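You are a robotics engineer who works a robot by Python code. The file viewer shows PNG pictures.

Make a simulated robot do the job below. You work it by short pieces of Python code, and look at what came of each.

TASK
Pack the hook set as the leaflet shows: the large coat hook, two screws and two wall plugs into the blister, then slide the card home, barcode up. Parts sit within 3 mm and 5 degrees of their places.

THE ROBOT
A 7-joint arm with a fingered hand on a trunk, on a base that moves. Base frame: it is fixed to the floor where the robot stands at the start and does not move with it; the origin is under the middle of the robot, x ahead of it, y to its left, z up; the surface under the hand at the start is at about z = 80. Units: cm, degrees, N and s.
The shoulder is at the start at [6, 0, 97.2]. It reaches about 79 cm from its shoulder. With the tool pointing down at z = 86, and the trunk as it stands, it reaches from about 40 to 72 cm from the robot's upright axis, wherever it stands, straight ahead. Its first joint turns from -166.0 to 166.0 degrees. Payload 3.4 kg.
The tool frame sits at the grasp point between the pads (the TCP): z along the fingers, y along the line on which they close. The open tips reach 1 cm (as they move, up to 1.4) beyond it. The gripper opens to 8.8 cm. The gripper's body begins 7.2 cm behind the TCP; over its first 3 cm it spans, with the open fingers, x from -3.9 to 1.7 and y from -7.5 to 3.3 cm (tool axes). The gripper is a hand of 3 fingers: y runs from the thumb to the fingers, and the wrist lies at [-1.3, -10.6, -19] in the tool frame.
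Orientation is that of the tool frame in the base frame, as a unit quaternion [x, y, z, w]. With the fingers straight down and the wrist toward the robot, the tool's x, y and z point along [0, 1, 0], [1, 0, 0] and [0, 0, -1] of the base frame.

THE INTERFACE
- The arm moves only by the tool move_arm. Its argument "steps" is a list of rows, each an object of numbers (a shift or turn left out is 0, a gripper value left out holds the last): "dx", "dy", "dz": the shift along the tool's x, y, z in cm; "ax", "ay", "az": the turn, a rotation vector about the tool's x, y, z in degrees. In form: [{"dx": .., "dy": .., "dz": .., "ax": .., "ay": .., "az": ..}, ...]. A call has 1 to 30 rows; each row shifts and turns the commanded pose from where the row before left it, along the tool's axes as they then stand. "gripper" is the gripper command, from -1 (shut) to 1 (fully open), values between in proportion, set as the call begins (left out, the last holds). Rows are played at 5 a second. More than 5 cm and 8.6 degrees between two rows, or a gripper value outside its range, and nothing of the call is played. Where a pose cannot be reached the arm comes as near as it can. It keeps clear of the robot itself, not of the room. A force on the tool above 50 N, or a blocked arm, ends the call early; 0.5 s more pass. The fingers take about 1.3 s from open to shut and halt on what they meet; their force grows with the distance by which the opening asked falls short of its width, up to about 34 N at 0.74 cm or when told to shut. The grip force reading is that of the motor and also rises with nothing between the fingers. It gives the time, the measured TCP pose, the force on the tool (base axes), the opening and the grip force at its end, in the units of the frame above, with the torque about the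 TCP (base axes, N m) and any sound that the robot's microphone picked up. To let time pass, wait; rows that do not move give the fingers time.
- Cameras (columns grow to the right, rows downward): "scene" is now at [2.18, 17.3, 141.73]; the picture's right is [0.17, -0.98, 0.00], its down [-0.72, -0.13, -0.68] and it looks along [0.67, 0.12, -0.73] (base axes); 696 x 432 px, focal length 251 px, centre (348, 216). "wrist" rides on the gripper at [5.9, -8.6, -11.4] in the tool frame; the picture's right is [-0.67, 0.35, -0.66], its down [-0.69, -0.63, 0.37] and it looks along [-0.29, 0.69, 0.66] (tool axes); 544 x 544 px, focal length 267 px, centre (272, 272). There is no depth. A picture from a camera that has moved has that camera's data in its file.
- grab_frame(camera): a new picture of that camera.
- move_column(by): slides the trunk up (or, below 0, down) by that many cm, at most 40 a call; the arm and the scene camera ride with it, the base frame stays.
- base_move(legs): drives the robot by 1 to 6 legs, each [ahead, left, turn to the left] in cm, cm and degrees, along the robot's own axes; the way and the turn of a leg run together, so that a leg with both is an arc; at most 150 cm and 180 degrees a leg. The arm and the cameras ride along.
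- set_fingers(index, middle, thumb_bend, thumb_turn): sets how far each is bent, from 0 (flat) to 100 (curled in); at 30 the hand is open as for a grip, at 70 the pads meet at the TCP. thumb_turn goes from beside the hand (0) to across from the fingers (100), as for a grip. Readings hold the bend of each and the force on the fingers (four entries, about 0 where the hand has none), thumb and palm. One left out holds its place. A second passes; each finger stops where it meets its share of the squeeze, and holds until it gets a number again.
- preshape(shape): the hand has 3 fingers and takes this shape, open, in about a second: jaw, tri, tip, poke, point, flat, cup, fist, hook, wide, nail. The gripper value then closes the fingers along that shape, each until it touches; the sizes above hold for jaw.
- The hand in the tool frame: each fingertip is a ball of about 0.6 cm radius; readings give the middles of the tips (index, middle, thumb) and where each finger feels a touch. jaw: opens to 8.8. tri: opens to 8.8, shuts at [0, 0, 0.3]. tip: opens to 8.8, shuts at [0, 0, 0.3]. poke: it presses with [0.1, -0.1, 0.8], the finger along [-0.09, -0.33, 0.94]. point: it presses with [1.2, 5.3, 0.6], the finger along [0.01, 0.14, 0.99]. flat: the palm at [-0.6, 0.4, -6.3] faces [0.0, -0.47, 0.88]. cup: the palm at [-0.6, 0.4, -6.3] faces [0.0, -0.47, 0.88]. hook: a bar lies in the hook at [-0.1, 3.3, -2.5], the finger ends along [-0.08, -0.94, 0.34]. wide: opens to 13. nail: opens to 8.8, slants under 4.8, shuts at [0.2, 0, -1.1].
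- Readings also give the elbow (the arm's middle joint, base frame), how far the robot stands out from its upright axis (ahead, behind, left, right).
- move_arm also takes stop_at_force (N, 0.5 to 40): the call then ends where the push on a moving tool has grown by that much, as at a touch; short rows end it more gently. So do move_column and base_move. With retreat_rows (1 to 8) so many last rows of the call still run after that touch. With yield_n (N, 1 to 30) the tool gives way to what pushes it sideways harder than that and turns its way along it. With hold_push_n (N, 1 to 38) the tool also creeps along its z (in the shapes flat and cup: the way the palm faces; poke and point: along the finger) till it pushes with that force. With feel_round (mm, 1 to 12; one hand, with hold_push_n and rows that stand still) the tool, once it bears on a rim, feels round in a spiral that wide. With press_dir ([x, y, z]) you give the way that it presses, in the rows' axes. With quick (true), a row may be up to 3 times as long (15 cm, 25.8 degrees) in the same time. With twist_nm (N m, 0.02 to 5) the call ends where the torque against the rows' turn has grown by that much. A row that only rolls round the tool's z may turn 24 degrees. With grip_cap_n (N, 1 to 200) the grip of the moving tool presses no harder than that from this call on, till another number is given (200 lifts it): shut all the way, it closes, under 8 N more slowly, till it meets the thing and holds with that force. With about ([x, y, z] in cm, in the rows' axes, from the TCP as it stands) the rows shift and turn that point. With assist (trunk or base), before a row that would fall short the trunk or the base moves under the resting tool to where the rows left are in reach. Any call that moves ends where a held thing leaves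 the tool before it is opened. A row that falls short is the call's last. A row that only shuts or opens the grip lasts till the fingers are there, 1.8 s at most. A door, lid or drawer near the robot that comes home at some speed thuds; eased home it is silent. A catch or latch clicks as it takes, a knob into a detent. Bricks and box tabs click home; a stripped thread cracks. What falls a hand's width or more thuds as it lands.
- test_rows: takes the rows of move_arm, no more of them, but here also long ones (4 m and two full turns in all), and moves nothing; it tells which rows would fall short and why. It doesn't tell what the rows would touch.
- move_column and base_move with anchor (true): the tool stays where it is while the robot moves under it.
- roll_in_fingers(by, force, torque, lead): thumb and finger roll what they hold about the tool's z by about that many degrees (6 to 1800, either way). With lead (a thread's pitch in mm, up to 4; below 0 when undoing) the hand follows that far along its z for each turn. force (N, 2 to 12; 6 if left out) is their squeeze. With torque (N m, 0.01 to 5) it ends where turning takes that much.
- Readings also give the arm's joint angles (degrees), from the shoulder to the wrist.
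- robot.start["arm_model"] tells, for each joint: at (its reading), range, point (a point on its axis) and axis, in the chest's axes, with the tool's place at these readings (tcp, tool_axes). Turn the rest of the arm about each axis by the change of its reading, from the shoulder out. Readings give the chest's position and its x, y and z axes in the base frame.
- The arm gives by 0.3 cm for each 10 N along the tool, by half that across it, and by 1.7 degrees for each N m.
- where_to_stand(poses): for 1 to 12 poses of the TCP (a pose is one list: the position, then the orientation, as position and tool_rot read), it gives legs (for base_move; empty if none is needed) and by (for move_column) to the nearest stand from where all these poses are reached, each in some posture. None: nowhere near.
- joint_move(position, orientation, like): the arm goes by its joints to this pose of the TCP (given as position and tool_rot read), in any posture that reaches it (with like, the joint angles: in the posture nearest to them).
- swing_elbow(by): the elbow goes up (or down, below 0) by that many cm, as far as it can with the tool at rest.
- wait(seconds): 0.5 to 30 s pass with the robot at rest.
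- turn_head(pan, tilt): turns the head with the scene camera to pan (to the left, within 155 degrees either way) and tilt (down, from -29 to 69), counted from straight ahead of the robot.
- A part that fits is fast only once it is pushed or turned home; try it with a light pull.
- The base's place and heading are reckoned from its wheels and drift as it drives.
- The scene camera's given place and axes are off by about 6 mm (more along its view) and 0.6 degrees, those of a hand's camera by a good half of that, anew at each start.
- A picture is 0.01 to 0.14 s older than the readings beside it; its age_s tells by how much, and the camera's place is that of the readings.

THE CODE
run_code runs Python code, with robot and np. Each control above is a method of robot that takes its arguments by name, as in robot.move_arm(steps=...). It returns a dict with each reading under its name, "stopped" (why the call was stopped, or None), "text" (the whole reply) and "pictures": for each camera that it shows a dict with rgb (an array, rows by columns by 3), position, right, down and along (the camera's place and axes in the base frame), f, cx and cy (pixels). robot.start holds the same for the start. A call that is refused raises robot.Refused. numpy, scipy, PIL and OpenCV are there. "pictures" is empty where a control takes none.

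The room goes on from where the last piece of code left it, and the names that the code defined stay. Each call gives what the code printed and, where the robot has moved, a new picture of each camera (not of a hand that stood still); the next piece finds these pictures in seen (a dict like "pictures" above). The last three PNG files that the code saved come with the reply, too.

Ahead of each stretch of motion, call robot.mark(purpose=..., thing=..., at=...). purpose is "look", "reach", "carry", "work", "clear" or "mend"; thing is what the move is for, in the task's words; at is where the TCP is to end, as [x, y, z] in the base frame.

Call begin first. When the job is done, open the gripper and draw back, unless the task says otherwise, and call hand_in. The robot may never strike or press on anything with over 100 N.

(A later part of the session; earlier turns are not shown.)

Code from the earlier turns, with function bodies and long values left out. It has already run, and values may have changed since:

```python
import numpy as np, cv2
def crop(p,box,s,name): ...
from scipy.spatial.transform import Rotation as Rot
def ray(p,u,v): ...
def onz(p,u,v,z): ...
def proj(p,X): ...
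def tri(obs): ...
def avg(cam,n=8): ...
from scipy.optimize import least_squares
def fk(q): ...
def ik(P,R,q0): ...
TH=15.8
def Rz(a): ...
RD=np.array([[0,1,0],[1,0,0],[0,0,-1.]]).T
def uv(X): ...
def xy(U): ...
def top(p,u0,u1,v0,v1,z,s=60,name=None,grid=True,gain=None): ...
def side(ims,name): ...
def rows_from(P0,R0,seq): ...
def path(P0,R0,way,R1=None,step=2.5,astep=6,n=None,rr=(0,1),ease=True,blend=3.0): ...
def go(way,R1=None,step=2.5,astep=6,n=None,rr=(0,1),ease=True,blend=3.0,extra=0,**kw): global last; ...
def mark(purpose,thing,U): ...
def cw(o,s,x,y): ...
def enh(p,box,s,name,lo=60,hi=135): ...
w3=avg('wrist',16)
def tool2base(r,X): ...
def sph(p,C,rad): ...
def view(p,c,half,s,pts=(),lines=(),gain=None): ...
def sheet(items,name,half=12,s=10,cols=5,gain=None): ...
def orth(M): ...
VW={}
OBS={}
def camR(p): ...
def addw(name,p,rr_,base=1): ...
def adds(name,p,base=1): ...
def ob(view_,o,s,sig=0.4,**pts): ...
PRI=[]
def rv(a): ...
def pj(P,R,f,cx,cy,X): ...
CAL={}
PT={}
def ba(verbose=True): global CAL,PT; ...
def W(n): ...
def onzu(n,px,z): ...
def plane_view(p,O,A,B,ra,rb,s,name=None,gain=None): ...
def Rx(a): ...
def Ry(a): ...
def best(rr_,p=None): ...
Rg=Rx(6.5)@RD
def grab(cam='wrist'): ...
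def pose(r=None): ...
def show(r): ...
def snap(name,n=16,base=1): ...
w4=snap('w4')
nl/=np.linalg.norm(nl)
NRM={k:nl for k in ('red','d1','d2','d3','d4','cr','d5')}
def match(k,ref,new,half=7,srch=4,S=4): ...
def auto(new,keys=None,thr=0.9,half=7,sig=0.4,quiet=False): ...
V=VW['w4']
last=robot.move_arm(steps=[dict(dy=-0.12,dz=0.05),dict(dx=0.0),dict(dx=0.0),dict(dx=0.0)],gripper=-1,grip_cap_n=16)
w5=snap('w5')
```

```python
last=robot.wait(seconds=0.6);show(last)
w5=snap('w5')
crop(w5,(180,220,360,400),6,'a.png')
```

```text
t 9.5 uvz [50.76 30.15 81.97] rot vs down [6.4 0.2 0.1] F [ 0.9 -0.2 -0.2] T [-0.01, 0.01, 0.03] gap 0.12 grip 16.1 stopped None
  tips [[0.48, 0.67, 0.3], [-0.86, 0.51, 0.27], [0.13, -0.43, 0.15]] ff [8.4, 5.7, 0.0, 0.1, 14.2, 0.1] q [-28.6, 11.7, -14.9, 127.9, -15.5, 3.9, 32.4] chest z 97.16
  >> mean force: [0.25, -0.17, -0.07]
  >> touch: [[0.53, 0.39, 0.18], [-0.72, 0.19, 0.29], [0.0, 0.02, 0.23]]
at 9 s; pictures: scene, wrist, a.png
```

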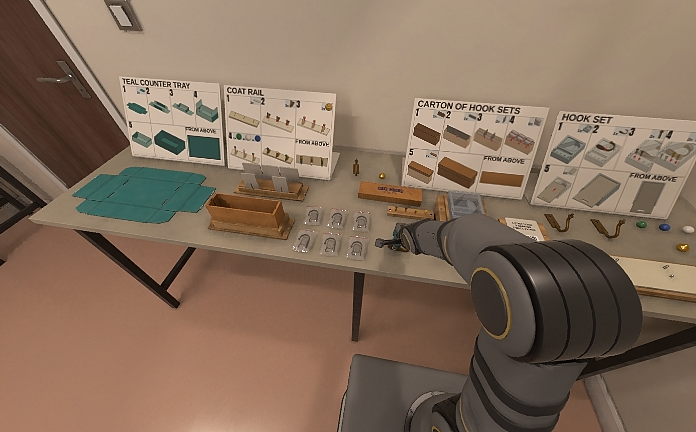

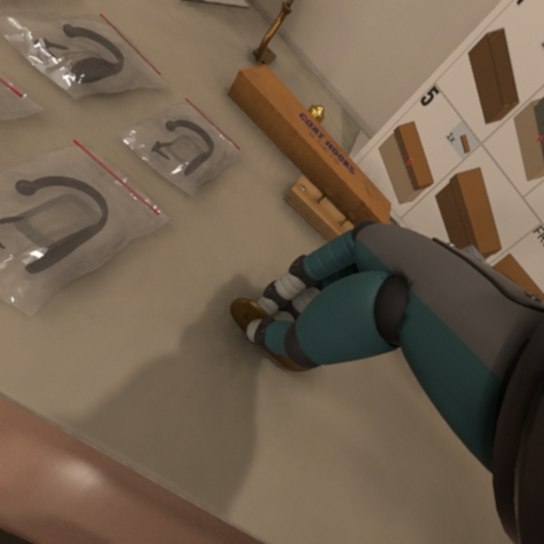

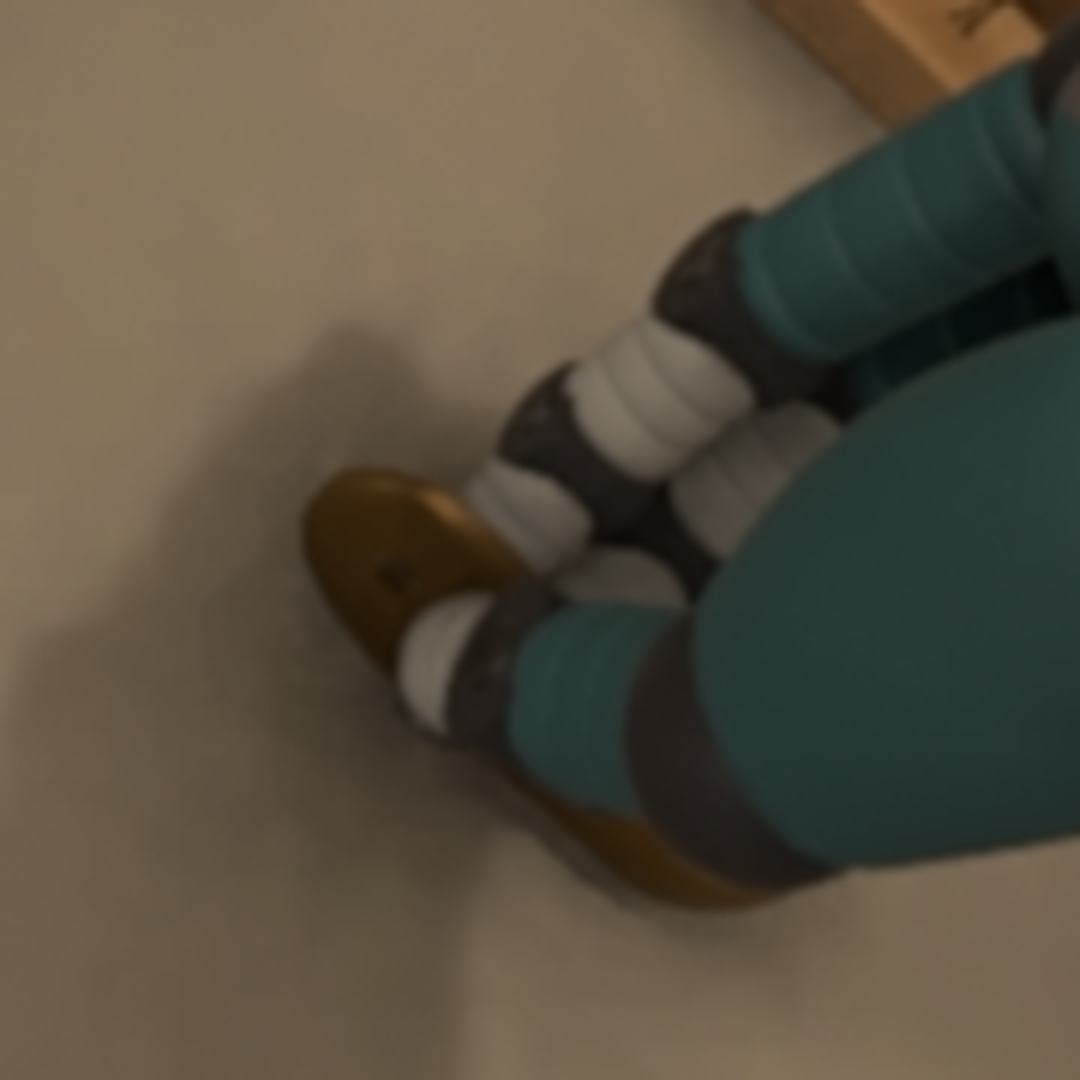

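```python
mark('carry','large coat hook',(65.0,11.3,92))
go([(50.8,30.1,86.5),(56,23,92.5),(65.0,11.3,92)],Rz(7.5)@RD,step=1.8,rr=(0.15,0.95),blend=4)
w6=snap('w6',24);s6=avg('scene',16);adds('s6',s6)
crop(w6,(150,220,360,430),5,'a.png')
crop(s6,(425,165,515,245),12,'b.png')
```

```text
t 13.5 uvz [64.81 11.34 91.87] rot vs down [-0.  -0.1  7.3] F [ 0.2  0.3 -0.7] T [0.02, 0.03, -0.01] gap 0.09 grip 15.9 stopped None
  tips [[0.57, 0.7, 0.27], [-0.86, 0.51, 0.27], [0.13, -0.43, 0.15]] ff [9.6, 6.1, 0.0, 0.0, 15.6, 0.1] q [9.0, 28.4, -5.3, 82.1, 24.5, 36.7, -35.4] chest z 97.16
  >> touch: [[0.66, 0.45, 0.19], [-0.93, 0.24, 0.27], [-0.04, 0.05, 0.16]]
at 14 s; pictures: scene, wrist, a.png, b.png
```

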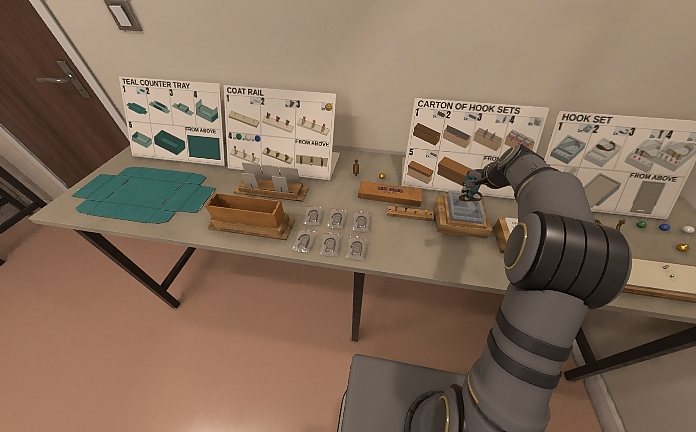

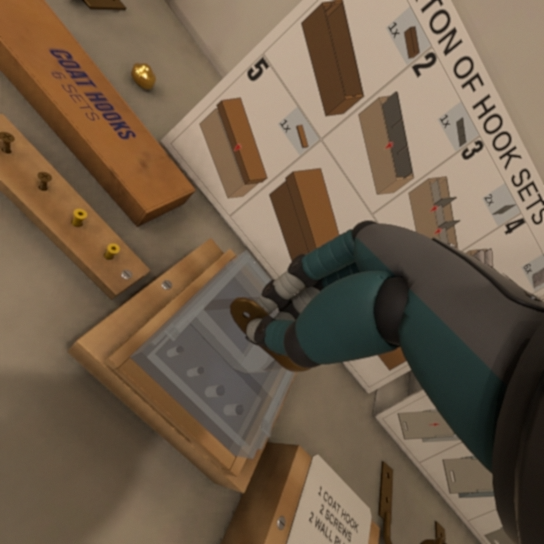

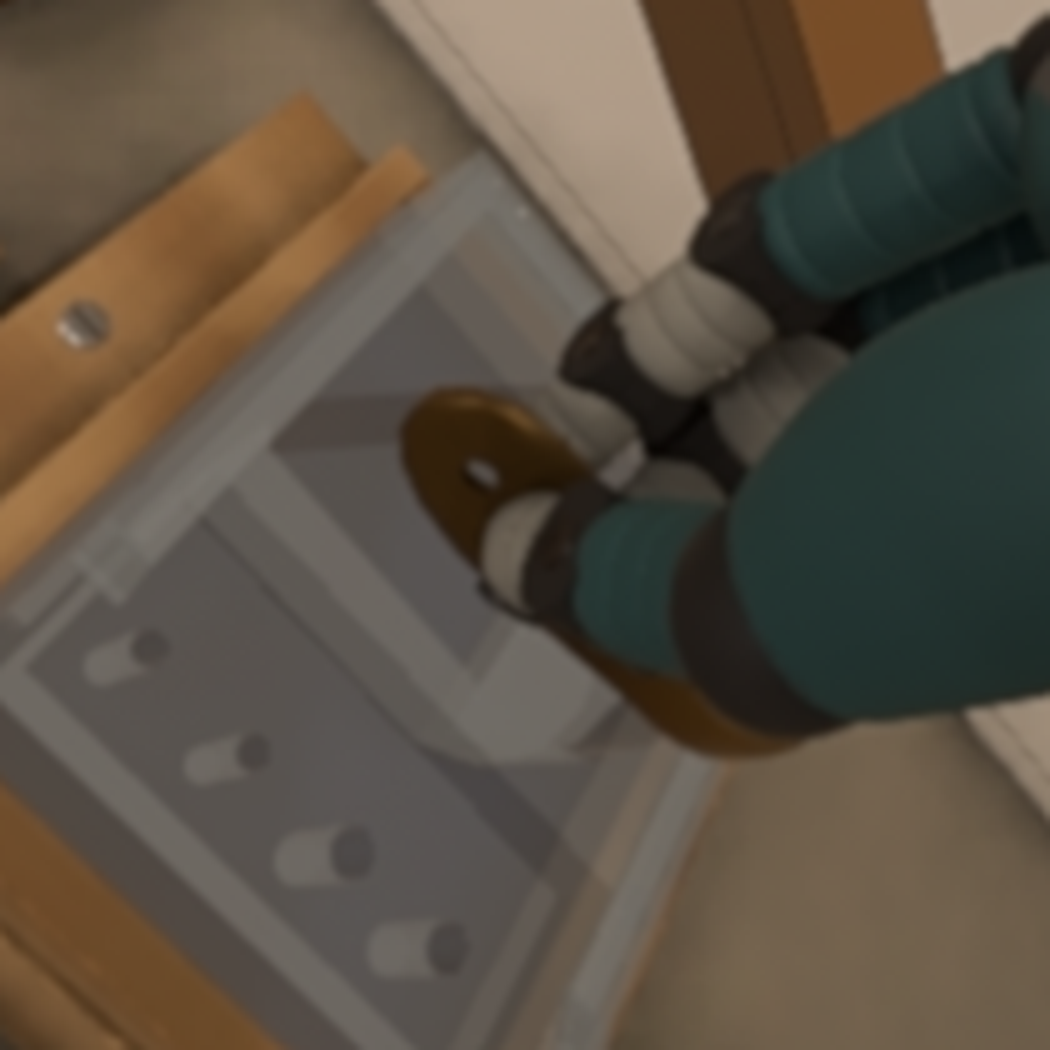

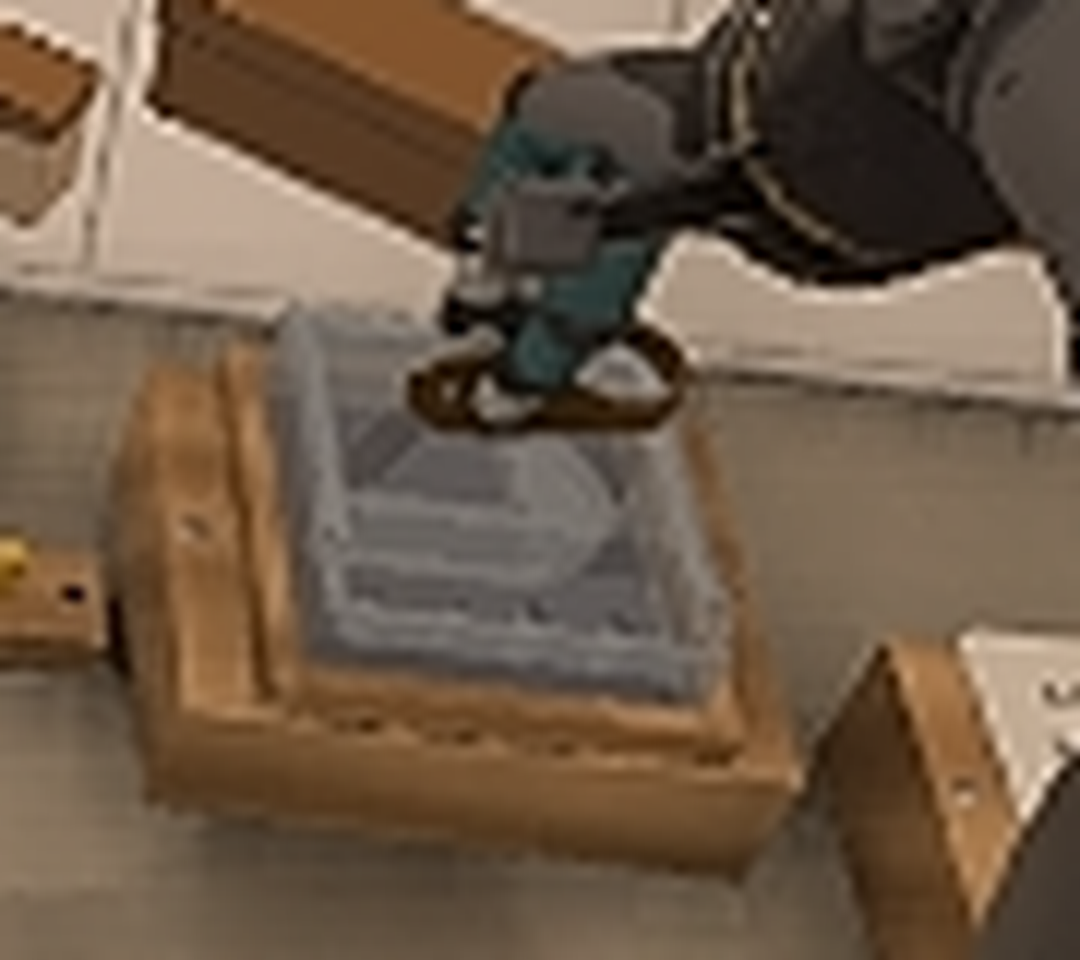

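```python
auto('w6',['lidNR','lidFR','lidNRb','red','d1','d2','d3','d4','cr','d5','s1','s2','p1','p2','hoSR','hoFR','jigSL','jigFL','bkSL'],thr=0.88)
ob('w6',(150,220),5,h1=(150,649),h2=(253,751),h3=(352,853),h4=(447,948),blFL=(482,152))
def holes_prior(U):
    H=np.array([U['h%d'%i] for i in (1,2,3,4)])
    return np.r_[(H[1:,2]-H[0,2])/0.02,(H[0]-2*H[1]+H[2])[:1]/0.02,(H[1]-2*H[2]+H[3])[:1]/0.02,(U['jigSL'][2]-U['jigSR'][2])/0.03,(U['hoSL'][2]-U['hoSR'][2])/0.03,(U['p1'][2]-U['p2'][2])/0.03,(U['s1'][2]-U['s2'][2])/0.03,(U['blFL'][2]-U['blFR'][2])/0.03,(U['bkSL'][2]-U['bkSR'][2])/0.03]
PRI[:]=[holes_prior]
ba()
enh(W('w6'),(125,240,305,470),5,'a.png',lo=65,hi=125)
side([top(W('w2'),59,73,4,16,87.3,50,gain=(60,130)),top(W('w6'),59,73,4,16,87.3,50,gain=(60,130))],'b.png')
```

```text
w6 lidNR:[-0.3, 1.2] lidFR:[0.2, 0.8] lidNRb:[-0.3, 1.5] red:[0.0, 0.8] d1:[-0.1, 0.7] d2:[0.0, 0.8] d3:[0.1, 0.7] d4:[0.3, 0.9] cr:[-0.1, 1.0] d5:[-0.1, 0.8] s2:[-0.4, 1.3] p1:[-0.2, 1.4] p2:[-0.3, 1.5] hoSR:[-0.4, 0.9] hoFR:[0.5, 1.5] jigSL:[-0.1, 0.7] jigFL:[-0.0, 1.1]
cost 41.6 mount [  5.98  -8.23 -11.2 ] [0.06 0.07 0.08] rot [ 0.26 -0.15  0.03] scene [ 0.14  0.15  0.02 -0.24 -0.03 -0.03] base [0.09 0.18 0.19]
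tip err [[-0.4, -0.4], [-0.1, -0.3], [0.7, 0.2], [-0.0, 0.2], [-0.2, 0.3], [1.1, 0.8]]
w0 tcp [ 45.98 -21.7  108.63] d [ 0.01  0.01 -0.    0.   -0.   -0.  ] {}
w1 tcp [ 54.11  10.08 108.65] d [ 0.01 -0.03  0.03  0.01 -0.01  0.03] {}
w2 tcp [61.57  9.54 93.88] d [-0.07 -0.   -0.02 -0.02  0.02  0.01] {}
w3 tcp [51.47 25.51 87.62] d [-0.01 -0.05  0.01 -0.01 -0.01 -0.02] {'lidNR': [-0.1, 1.0]}
s0 tcp [  6.89  16.22 141.73] d [-0.01 -0.01 -0.   -0.01  0.01 -0.01] {}
s1 tcp [  6.07  35.99 141.75] d [ 0.    0.01  0.    0.01 -0.01  0.01] {}
w4 tcp [50.88 30.12 82.02] d [ 0.04  0.02 -0.03  0.    0.02 -0.  ] {}
w5 tcp [50.76 30.15 81.97] d [-0. -0.  0. -0. -0. -0.] {}
w6 tcp [64.85 11.39 91.87] d [ 0.02  0.06  0.    0.01 -0.01 -0.02] {}
s6 tcp [  6.13  36.06 141.73] d [-0. -0. -0. -0.  0.  0.] {}
lidNL [71.05 44.06 82.71] [0.14 0.1  0.12]
lidFL [77.5  44.02 82.69] [0.17 0.13 0.15]
lidNLb [70.95 43.97 80.31] [0.14 0.1  0.13]
lidNR [70.41 22.29 82.81] [0.11 0.06 0.11]
lidFR [77.08 22.14 82.62] [0.12 0.07 0.11]
hoFL [67.76 33.34 81.49] [0.13 0.08 0.13]
hoNL [64.29 33.25 81.51] [0.12 0.07 0.13]
hoSL [65.96 32.51 81.46] [0.12 0.06 0.11]
s1 [66.09 30.63 82.67] [0.11 0.06 0.1 ]
s2 [66.14 27.49 82.67] [0.1  0.06 0.1 ]
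s1b [66.01 30.55 81.55] [0.12 0.07 0.13]
s2b [66.04 27.35 81.55] [0.1  0.06 0.11]
p1 [66.09 24.19 82.85] [0.1  0.06 0.1 ]
p1b [66.06 24.18 81.61] [0.1  0.06 0.11]
red [82.95 23.28 86.03] [0.13 0.08 0.11]
d1 [81.98 27.61 84.62] [0.13 0.08 0.11]
d2 [80.84 19.8  82.24] [0.13 0.08 0.12]
d3 [84.54 26.71 88.96] [0.13 0.08 0.11]
d4 [83.22 18.78 86.51] [0.14 0.08 0.12]
cr [80.17 18.16 81.28] [0.13 0.08 0.12]
d5 [82.81 17.13 85.75] [0.14 0.08 0.12]
lidNRb [70.74 22.31 79.95] [0.36 0.26 0.62]
p2 [66.11 20.99 82.85] [0.1  0.05 0.11]
hoSR [66.08 19.11 81.46] [0.1  0.05 0.11]
hoFR [67.72 18.23 81.64] [0.4  0.19 0.74]
jigSL [66.48 16.47 84.2 ] [0.15 0.06 0.21]
h1 [63.08 12.76 85.98] [0.12 0.05 0.19]
h2 [63.1  10.79 85.98] [0.13 0.05 0.19]
h3 [63.12  8.82 85.98] [0.13 0.06 0.19]
h4 [63.14  6.84 85.98] [0.14 0.07 0.19]
blFL [71.82 14.64 87.8 ] [0.24 0.07 0.23]
blFR [71.89  5.2  87.8 ] [0.26 0.08 0.23]
jigSR [66.52  3.18 84.2 ] [0.18 0.09 0.21]
bkSL [60.17 -1.18 84.7 ] [0.16 0.1  0.21]
jigFL [73.3  17.28 83.78] [0.49 0.18 0.57]
ball [55.   28.34 80.8 ] [0.31 0.06 0.45]
bkSR [ 60.19 -11.99  84.69] [0.2  0.14 0.21]
cFL [65.39 -2.1  85.08] [0.21 0.13 0.24]
cFR [ 65.82 -11.03  84.89] [0.26 0.14 0.29]
cNL [50.63 -2.16 84.8 ] [0.57 0.23 0.64]
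cNR [ 50.73 -11.26  84.8 ] [0.18 0.14 0.28]
kh1 [50.49 31.17 81.41] [0.12 0.05 0.19]
kh2 [50.4  29.39 81.27] [0.12 0.05 0.19]
at 14 s; pictures: a.png, b.png
```

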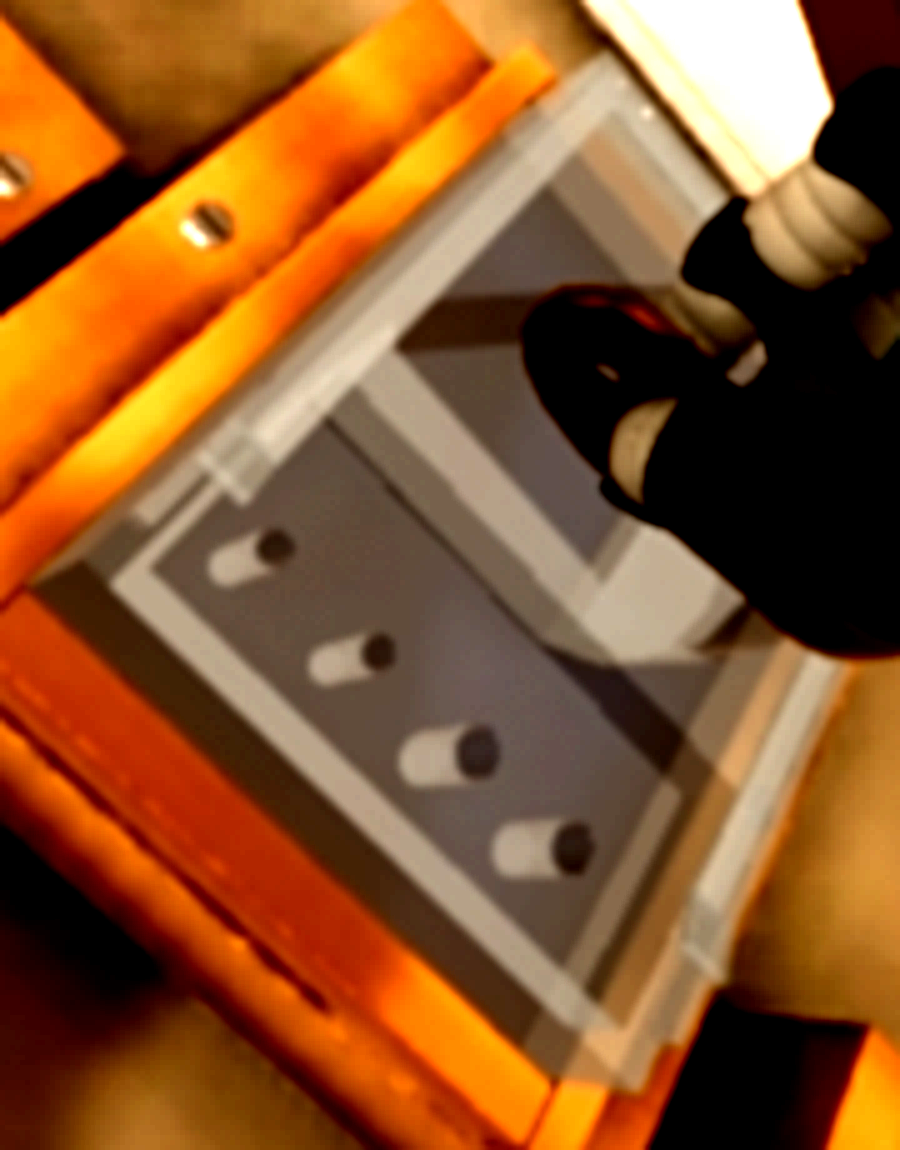

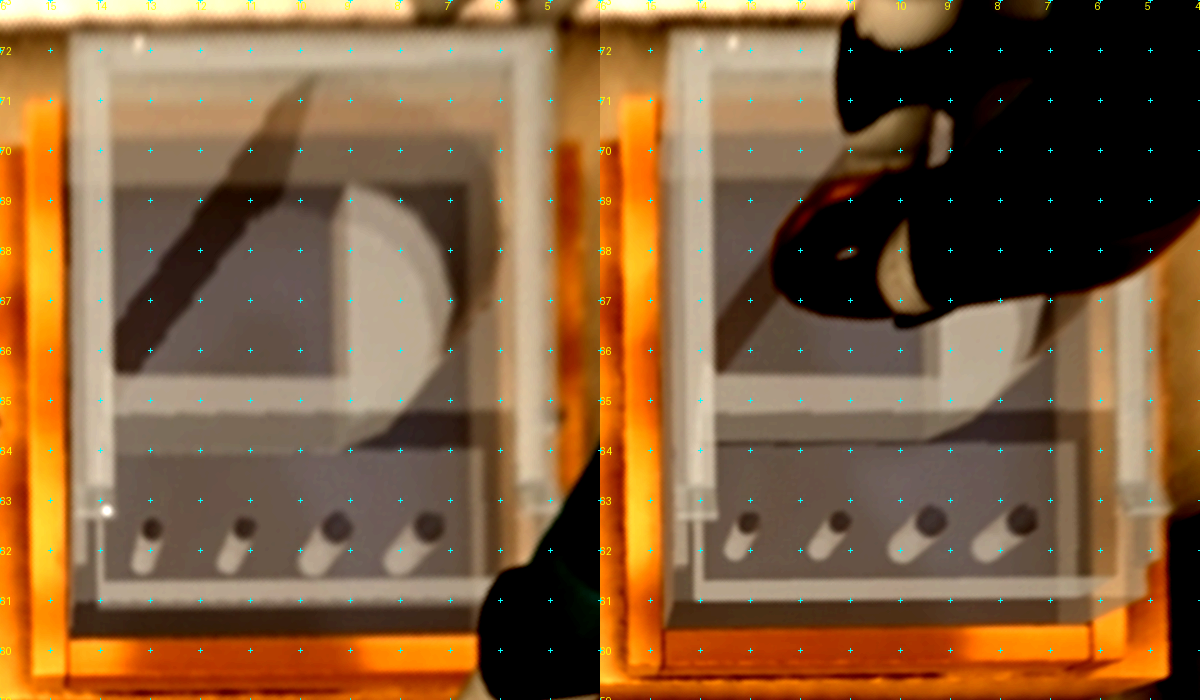

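```python
# hook mid-plane on the table
A=np.array([50.70,30.6,81.25]);Bp=np.array([50.9,26.5,80.72]);Cp=np.array([55.15,28.32,80.58])
ex=(A-np.array([50.68,27.0,80.78]));ex/=np.linalg.norm(ex)
nz=np.cross(Cp-A,ex);nz/=np.linalg.norm(nz);ey=np.cross(ex,nz)
print(ex,ey,nz)
im1=plane_view(W('w3'),A,-ex,ey,(-3,7),(-2,7),70,gain=(20,150))
im2=top(W('w2'),63.5,72.5,5,15,87.3,70,gain=(60,130))
im3=top(W('w2'),63.5,72.5,5,15,84.75,70,gain=(60,130))
im4=top(W('w1'),63.5,72.5,5,15,87.3,70,gain=(60,130))
side([im1,im2],'a.png');side([im3,im4],'b.png')
```

```text
[0.00550872 0.99157    0.12945497] [ 0.99658045  0.00522938 -0.08246247] [ 0.08244428 -0.12946656  0.98815047]
at 14 s; pictures: a.png, b.png
```

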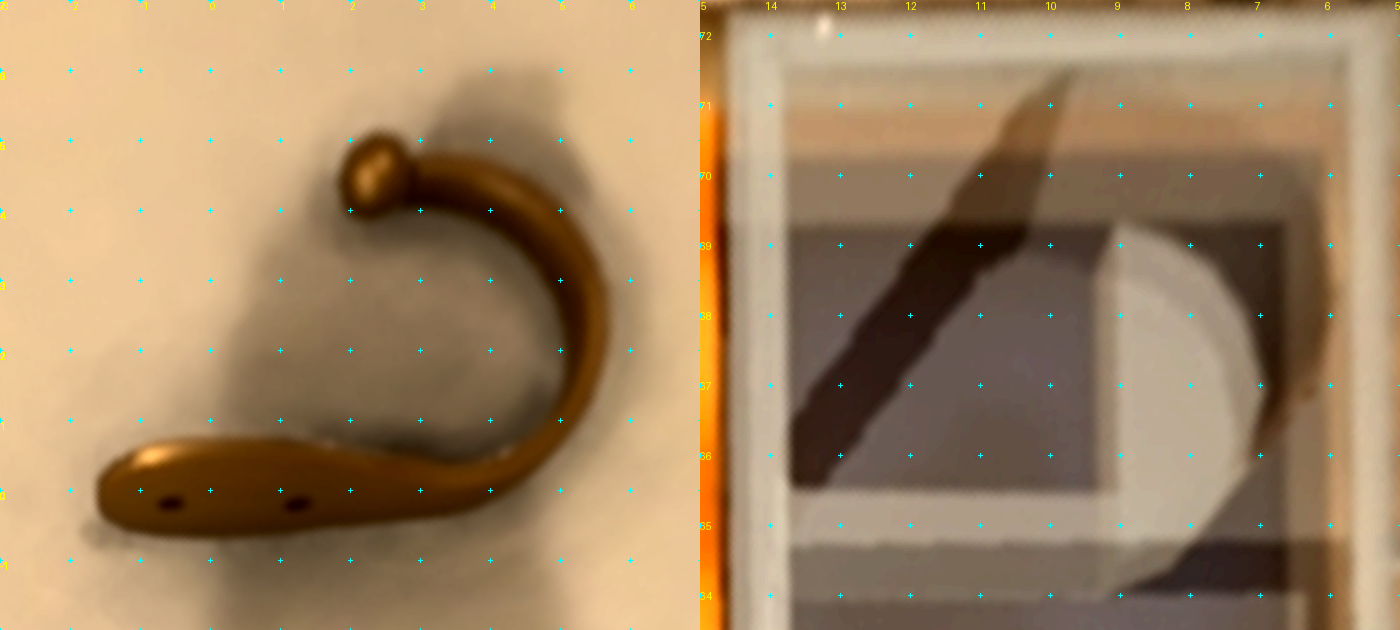

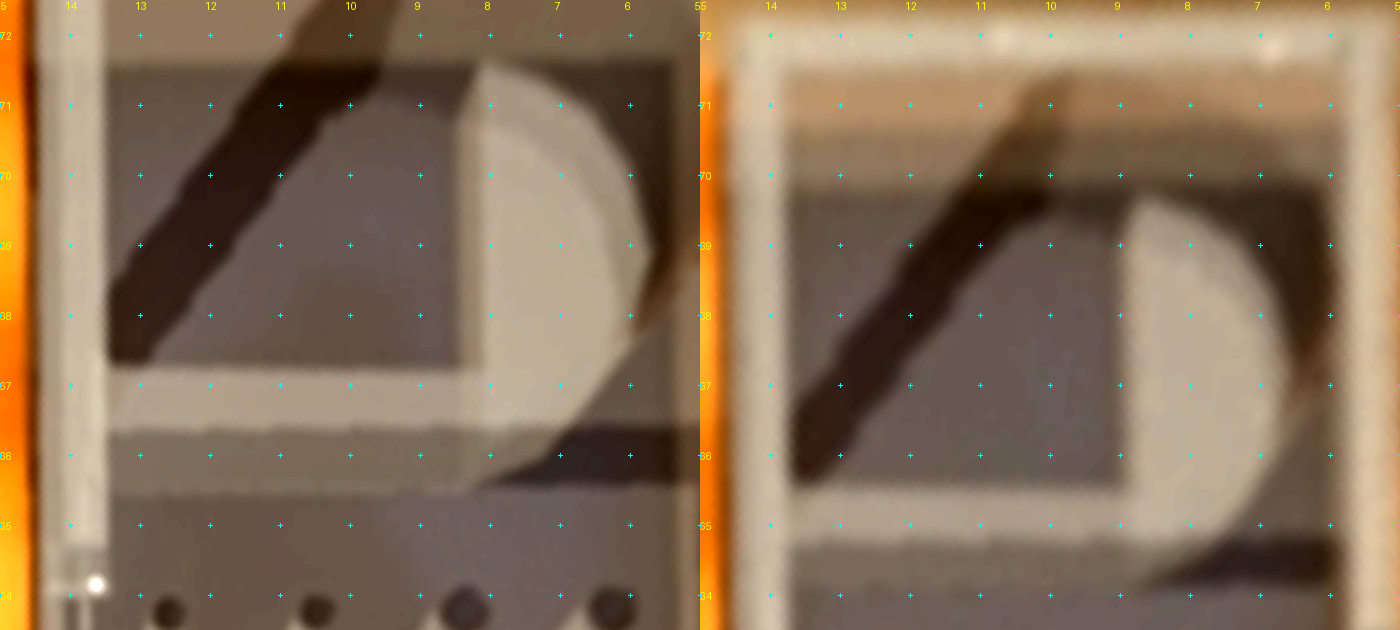

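```python
from skimage import measure
```

```text
Traceback (most recent call last):
  File "code22", line 2, in <module>
    from skimage import measure
ModuleNotFoundError: No module named 'skimage'
at 14 s; pictures: none, as the robot has not moved
```

```python
def hook_edges(p,box,S=6,thr=None,name=None):
    x0,y0,x1,y1=box
    im=cv2.resize(p['rgb'][y0:y1,x0:x1].astype(np.float32),None,fx=S,fy=S,interpolation=cv2.INTER_CUBIC)
    B=im[...,2]
    m=(B<thr).astype(np.uint8)
    cs,_=cv2.findContours(m,cv2.RETR_EXTERNAL,cv2.CHAIN_APPROX_NONE)
    c=max(cs,key=len)[:,0,:]
    return (c+0.5)/S+[x0,y0]
print(w3['rgb'][305,140],w3['rgb'][330,140],w3['rgb'][310,190],w6['rgb'][308,240],w6['rgb'][305,222],w6['rgb'][368,296],w6['rgb'][376,298],w4['rgb'][320,235],w4['rgb'][320,215])
e3=hook_edges(w3,(110,272,232,358),thr=42)[::8]
def prof_edge(p,a,b):
    t=np.linspace(0,1,81);q=(np.array(a)+t[:,None]*(np.array(b)-np.array(a))-.5).astype(np.float32)
    v=cv2.remap(p['rgb'][...,2].astype(np.float32),q[:,:1],q[:,1:],cv2.INTER_CUBIC).ravel()
    mid=(v[:6].mean()+v[-6:].mean())/2;i=np.argmax(v>mid)
    return np.array(a)+t[i]*(np.array(b)-np.array(a))
def edges_along(p,poly,n,w=2.5):
    poly=np.array(poly,float);s=np.r_[0,np.cumsum(np.linalg.norm(np.diff(poly,axis=0),axis=1))]
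    f=lambda x:np.array([np.interp(x,s,poly[:,0]),np.interp(x,s,poly[:,1])]);out=[]
    for x in np.linspace(0,s[-1],n):
        d=f(min(x+2,s[-1]))-f(max(x-2,0));d/=np.linalg.norm(d);nn=np.array([-d[1],d[0]])
        out.append(prof_edge(p,f(x)-nn*w,f(x)+nn*w))
    return np.array(out)
c6=lambda L:[cw((150,220),5,*q) for q in L]
e6=np.r_[edges_along(w6,c6([(520,403),(490,391),(450,388),(418,402),(402,438),(412,480),(440,525),(470,560)]),16),edges_along(w6,c6([(565,643),(620,692),(680,738),(735,756),(780,753)]),14)]
c4=lambda L:[cw((180,220),6,*q) for q in L]
e4=edges_along(w4,c4([(605,735),(550,660),(490,590),(430,540),(370,517),(315,513),(283,535),(270,570),(290,625),(350,690),(405,738)]),26)
side([view(w3,(170,315),60,5,e3),view(w6,(270,330),50,6,e6)],'a.png')
```

```text
[63 42 17] [75 65 52] [88 76 60] [49 31  9] [76 69 64] [66 43 19] [104  88  69] [53 35 12] [93 81 64]
at 14 s; pictures: a.png
```

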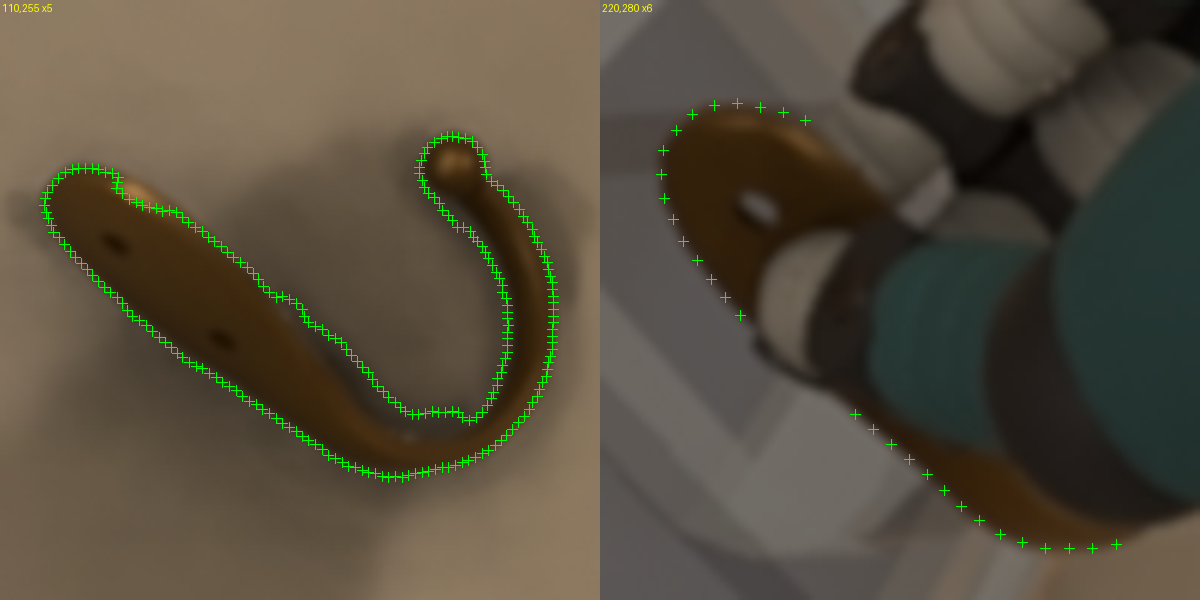

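```python
from scipy.interpolate import PchipInterpolator
q=(e3-[110,255])*5
keep=~(((q[:,0]>108)&(q[:,0]<160)&(q[:,1]<215))|((q[:,0]>262)&(q[:,0]<490)&(q[:,1]>285)&(q[:,1]<425)&(q[:,1]<0.75*q[:,0]+150)))
e3k=e3[keep][::2];e6k=e6[2:]
SH0=np.array([-1.5,3.1,2.25,2.25,2.38,4.5,0.5, 0.45,1.0,1.12,0.95,0.55,0.42,0.35, 0.17,0.22,0.27])
def hook_model(sh):
    xl,xc,ra,rb,bx,by,br=sh[:7];w=sh[7:14];th=sh[14:17]
    xs=np.linspace(xl,xc,50);an=np.linspace(0,np.pi,50)[1:]
    Cc=np.r_[np.c_[xs,0*xs],np.c_[xc+ra*np.sin(an),rb-rb*np.cos(an)],np.linspace([xc,2*rb],[bx,by],8)[1:]]
    s=np.r_[0,np.cumsum(np.linalg.norm(np.diff(Cc,axis=0),axis=1))]
    w_=PchipInterpolator([0,0.6,1.5,2.7,4.6,7.5,13],w)(s);t_=np.interp(s,[2,6,10],th)
    Cc=np.c_[-Cc[:,0],Cc[:,1],0*s]   # hook frame: x left, y back, z up (left-handed by design: u,v swapped below)
    return np.r_[Cc,[[-bx,by,0]]],np.r_[t_,br],np.r_[w_,br]
def hook_sd(p,e,sh,O,R):  # R columns: hook u(back), v(left), z in uv frame
    Cc,t_,w_=hook_model(sh);Cc=Cc[:,[1,0,2]]
    o=R.T@(uv(p['position'])-O)
    D=(p['along']+np.outer((e[:,0]-p['cx'])/p['f'],p['right'])+np.outer((e[:,1]-p['cy'])/p['f'],p['down']))@Rz(TH)@R
    ax=np.c_[t_,t_,w_]
    oo=(o-Cc)/ax;dd=D[:,None,:]/ax[None];dd/=np.linalg.norm(dd,axis=2,keepdims=True)
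    cl=oo[None]-dd*np.sum(oo[None]*dd,2,keepdims=True);d=np.linalg.norm(cl,axis=2)+1e-9
    g=np.linalg.norm(cl/d[...,None]/ax[None],axis=2)
    return np.min((d-1)/g,1)
R0h=np.array([ey,ex,nz]).T
def fsh(x):
    sh=x[:17];O=x[17:20];R=rv(x[20:23])@R0h
    Cc,t_,w_=hook_model(sh);Z=(O+Cc[:,[1,0,2]]@R.T)[:,2]-w_
    return np.r_[hook_sd(W('w3'),e3k,sh,O,R)/0.03,hook_sd(W('w4'),e4,sh,O,R)/0.03,(sh-SH0)/np.r_[[.3]*7,[.2]*7,[.04]*3],(Z[:40].min()-x[23])/0.03,(Z[-1]-x[23])/0.03,(Z[50:90].min()-x[23])/0.05,(x[23]-80.05)/0.15,(O[1]-30.6)/0.01]
s=least_squares(fsh,np.r_[SH0,A,0,0,0,80.05],loss='soft_l1');xs_=s.x;SH=xs_[:17];Ot=xs_[17:20];Rtab=rv(xs_[20:23])@R0h
print(s.cost,SH.round(2),Ot.round(2),Rot.from_matrix(Rtab).as_rotvec(degrees=True).round(1),xs_[23])
# holes on front face
hl=[]
for k in ('kh1','kh2'):
    o,d=ray(W('w3'),*OBS[k]['w3'][:2]);o=Rtab.T@(uv(o)-Ot);d=Rtab.T@uv(d);hl.append(o+d*(-0.12-o[0])/d[0])
print(np.round(hl,2))
def hook_draw(p,O,R):
    Cc,t_,w_=hook_model(SH);out=[]
    for sg in (-1,1): out.append(proj(p,(O+(Cc[:,[1,0,2]]+np.outer(sg*w_,[0,0,1]))@R.T)@Rz(TH).T))
    return out
V=VW['w6'];T6=np.array(V['r']['touch'])
def fin(x):
    O=x[:3];R=rv(x[3:6])
    Tt=(V['tcp']+T6@V['Rt'].T-O)@R
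    hp=proj(W('w6'),xy(O+R@hl[0]))[0]-cw((150,220),5,480,474)
    return np.r_[hook_sd(W('w6'),e6k,SH,O,R)/0.025,hp/0.7,(Tt[:,0]-[0.15,0.15,-0.15])/0.07,(O[2]-(V['tcp'][2]-0.72))/0.15]
s=least_squares(fin,np.r_[65,11.9,91.2,0,0,0],loss='soft_l1');Oh=s.x[:3];Rh=rv(s.x[3:6])
print(s.cost,s.x.round(2),np.sqrt(np.diag(np.linalg.inv(s.jac.T@s.jac))).round(2),fin(s.x)[-6:].round(1))
side([view(W('w6'),(280,330),60,5,e6k,hook_draw(W('w6'),Oh,Rh)),view(W('s6'),(470,196),20,15,[],hook_draw(W('s6'),Oh,Rh))],'a.png')
side([view(W('w3'),(170,315),60,5,[],hook_draw(W('w3'),Ot,Rtab)),view(W('s1'),(400,244),20,15,[],hook_draw(W('s1'),Ot,Rtab))],'b.png')
```

```text
28.75091159998269 [-1.49  3.23  2.04  2.23  2.3   4.55  0.53  0.6   1.16  1.3   1.2   0.67
  0.48  0.64  0.08  0.14  0.28] [50.62 30.6  81.33] [ 6.8  6.5 -1.2] 79.98480974994152
[[-0.12  0.56 -0.05]
 [-0.12 -1.23 -0.04]]
4.170245028921619 [65.02 11.83 91.21  2.06  5.41 -0.38] [0.03 0.02 0.05 0.54 1.16 0.34] [-0.6 -0.3 -0.1  0.1 -0.1  0.4]
at 14 s; pictures: a.png, b.png
```

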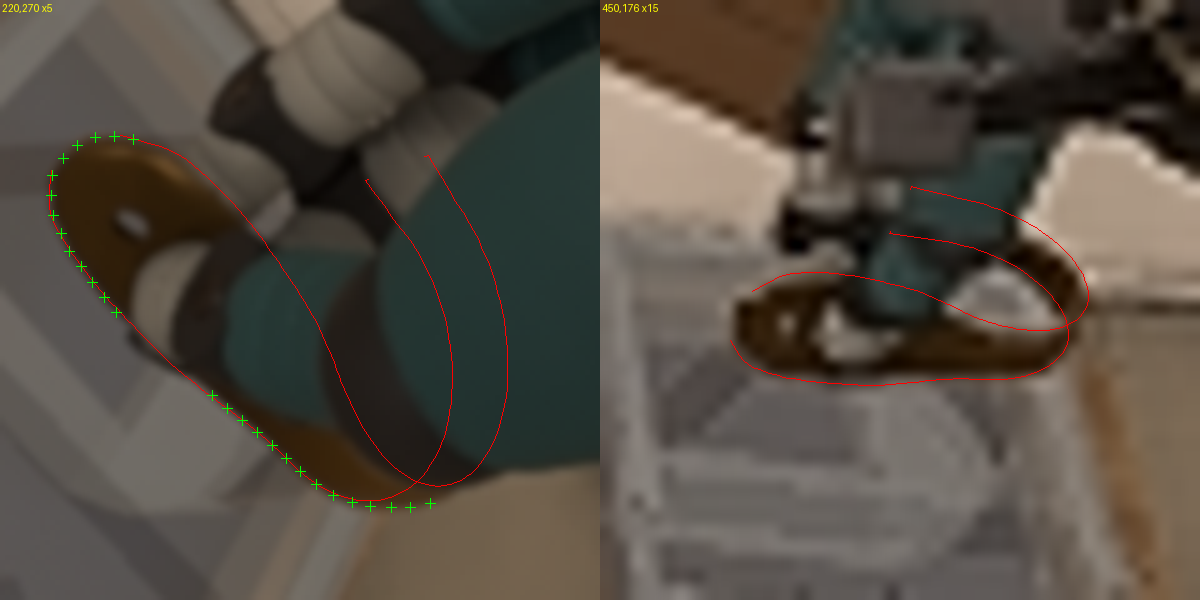

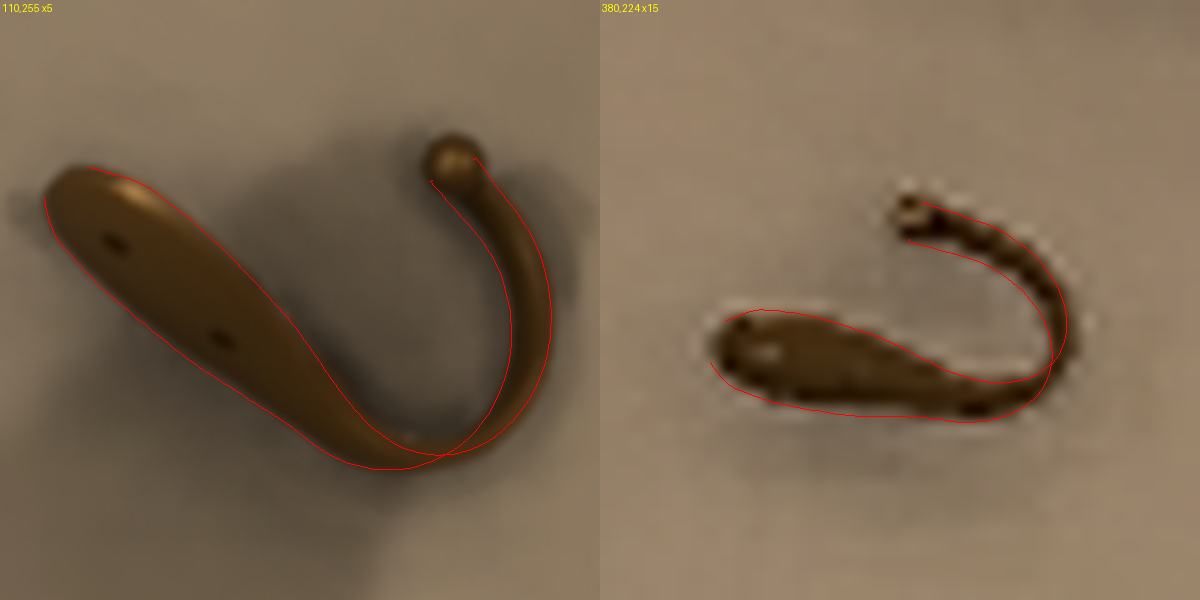

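```python
HO=V['Rt'].T@(Oh-V['tcp']);HR=V['Rt'].T@Rh
Rp=Rz(7.6)@RD
tgt=np.array([65.88,11.96,0])-Rp@HO;tgt[2]=89.6;print(tgt)
mark('carry','large coat hook',(tgt[0],tgt[1],88.1))
go([(tgt[0]-0.1,tgt[1],90.9),tgt],Rp,step=0.7,blend=0.6)
w7=snap('w7')
auto('w7',['lidNR','lidFR','lidNRb','red','d1','d2','d3','d4','cr','d5','s2','p1','p2','hoSR','hoFR','jigSL','jigFL','h1','h2','h3','h4'],thr=0.88,half=6)
ba(['h1','h4','blFL'])
V=VW['w7'];print('hook at',(V['tcp']+V['Rt']@HO).round(2),Rot.from_matrix(V['Rt']@HR).as_rotvec(degrees=True).round(1))
enh(W('w7'),(140,230,330,450),5,'a.png',lo=20,hi=135)
```

```text
[65.71255226 11.52079181 89.6       ]
t 14.7 uvz [65.82 11.5  89.54] rot vs down [-0.   0.   7.8] F [-0.2 -0.4 -0.5] T [0.03, 0.04, -0.01] gap 0.09 grip 15.9 stopped None
  tips [[0.57, 0.7, 0.27], [-0.86, 0.51, 0.27], [0.13, -0.43, 0.15]] ff [9.6, 6.0, 0.1, 0.1, 15.6, 0.0] q [9.7, 32.1, -4.1, 80.8, 25.5, 34.4, -37.0] chest z 97.16
  >> touch: [[0.55, 0.37, 0.18], [-0.94, 0.21, 0.35], [-0.07, -0.02, 0.21]]
w7 lidNR:[-0.8, -0.3] lidFR:[-1.0, 0.5] lidNRb:[-0.8, -0.2] red:[-0.6, -0.2] d1:[-0.6, -0.2] d2:[-0.5, -0.1] d3:[-0.6, -0.3] d4:[-0.4, -0.2] cr:[-0.5, -0.1] d5:[-0.5, -0.2] s2:[-1.3, -0.7] p1:[-1.2, -0.3] p2:[-1.0, -0.3] hoSR:[-0.8, 0.0] hoFR:[-1.4, -0.2] jigSL:[-0.8, 0.1] jigFL:[-0.5, -0.1] h1:[-1.0, -0.0] h2:[-0.9, -0.1] h3:[-1.0, -0.1] h4:[-0.8, -0.0]
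cost 45.0 mount [  5.98  -8.23 -11.21] [0.06 0.06 0.08] rot [ 0.29 -0.14  0.02] scene [ 0.14  0.15  0.03 -0.25 -0.03 -0.03] base [0.09 0.18 0.2 ]
tip err [[-0.4, -0.4], [-0.1, -0.3], [0.6, 0.2], [0.0, 0.2], [-0.2, 0.3], [1.1, 0.7]]
w0 tcp [ 45.98 -21.7  108.63] d [ 0.01  0.01 -0.    0.   -0.   -0.  ] {}
w1 tcp [ 54.11  10.09 108.65] d [ 0.01 -0.03  0.03  0.   -0.01  0.03] {}
w2 tcp [61.56  9.55 93.87] d [-0.08  0.01 -0.02 -0.02  0.03  0.02] {}
w3 tcp [51.46 25.51 87.63] d [-0.02 -0.05  0.01 -0.01 -0.01 -0.02] {'lidNR': [-0.1, 1.0]}
s0 tcp [  6.88  16.22 141.73] d [-0.01 -0.01 -0.   -0.01  0.01 -0.01] {}
s1 tcp [  6.07  35.99 141.75] d [ 0.    0.01  0.    0.01 -0.01  0.01] {}
w4 tcp [50.88 30.12 82.02] d [ 0.03  0.02 -0.02  0.    0.02 -0.01] {}
w5 tcp [50.76 30.15 81.97] d [ 0. -0.  0. -0.  0.  0.] {}
w6 tcp [64.84 11.4  91.87] d [ 0.01  0.07 -0.    0.01 -0.   -0.02] {}
s6 tcp [  6.13  36.06 141.73] d [ 0. -0.  0. -0. -0.  0.] {}
w7 tcp [65.84 11.47 89.55] d [ 0.03 -0.02  0.01  0.   -0.02 -0.01] {}
h1 [63.07 12.77 85.97] [0.11 0.04 0.15]
h4 [63.13  6.85 85.97] [0.11 0.06 0.15]
blFL [71.79 14.66 87.81] [0.23 0.06 0.23]
hook at [66.01 11.91 88.89] [2.  5.5 0.1]
at 15 s; pictures: scene, wrist, a.png
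```

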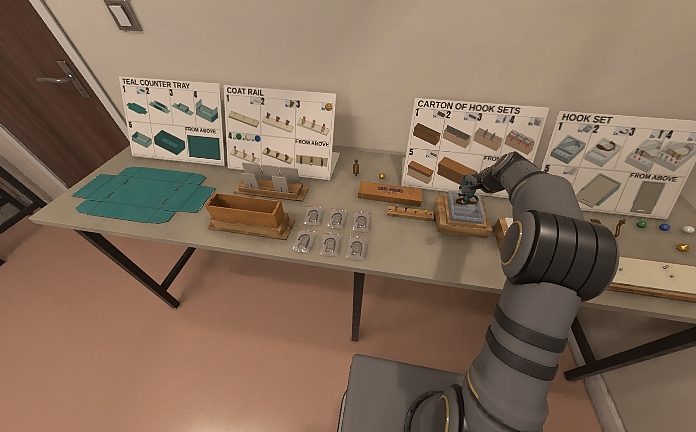

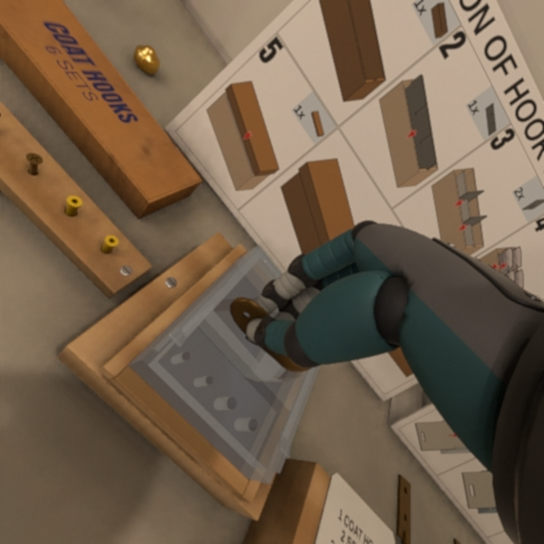

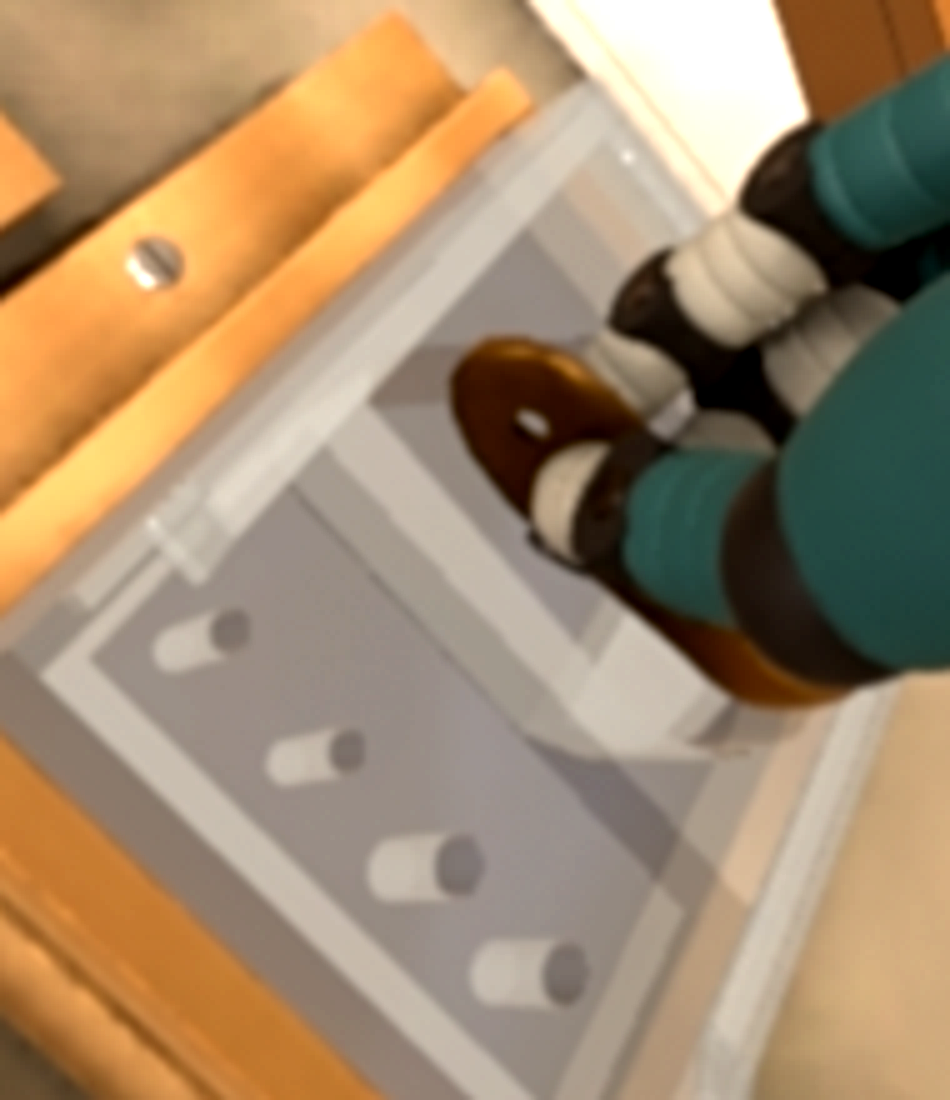

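```python
def rel(deltas,**kw):
    global last
    P0,R0=pose();rows=[]
    for d in deltas:
        t=R0.T@np.array(d,float);rows.append(dict(dx=float(t[0]),dy=float(t[1]),dz=float(t[2])))
    last=robot.move_arm(steps=rows,**kw);show(last);return last
rel([(-0.14,0.04,-0.2),(0,0,-0.3),(0,0,-0.3),(0,0,-0.25),(0,0,-0.2),(0,0,-0.15),(0,0,-0.15),(0,0,-0.15)],stop_at_force=2.0)
w8=snap('w8');s8=avg('scene')
enh(W('w8'),(140,230,330,450),5,'a.png',lo=20,hi=135)
crop(s8,(425,165,515,245),12,'b.png')
```

```text
t 17.0 uvz [65.9  11.63 87.96] rot vs down [-0.1  0.1  7.8] F [-1.   0.2  0.5] T [0.0, 0.05, 0.04] gap 0.06 grip 16.2 stopped stopped in row 8: the force on the tool changed by as much as was asked; the commanded pose now lies on the row's line, as far along as the tool got
  tips [[0.57, 0.7, 0.27], [-0.86, 0.51, 0.27], [0.13, -0.43, 0.15]] ff [9.2, 5.8, 0.0, 0.1, 16.4, 0.1] q [10.0, 33.2, -3.3, 82.0, 26.1, 32.0, -38.0] chest z 97.16
  >> touch: [[0.57, 0.4, 0.19], [-0.93, 0.16, 0.27], [0.12, -0.04, 0.31]]
  >> stopped in row 8: the force on the tool changed by as much as was asked; the commanded pose now lies on the row's line, as far along as the tool got
at 17 s; pictures: scene, wrist, a.png, b.png
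```

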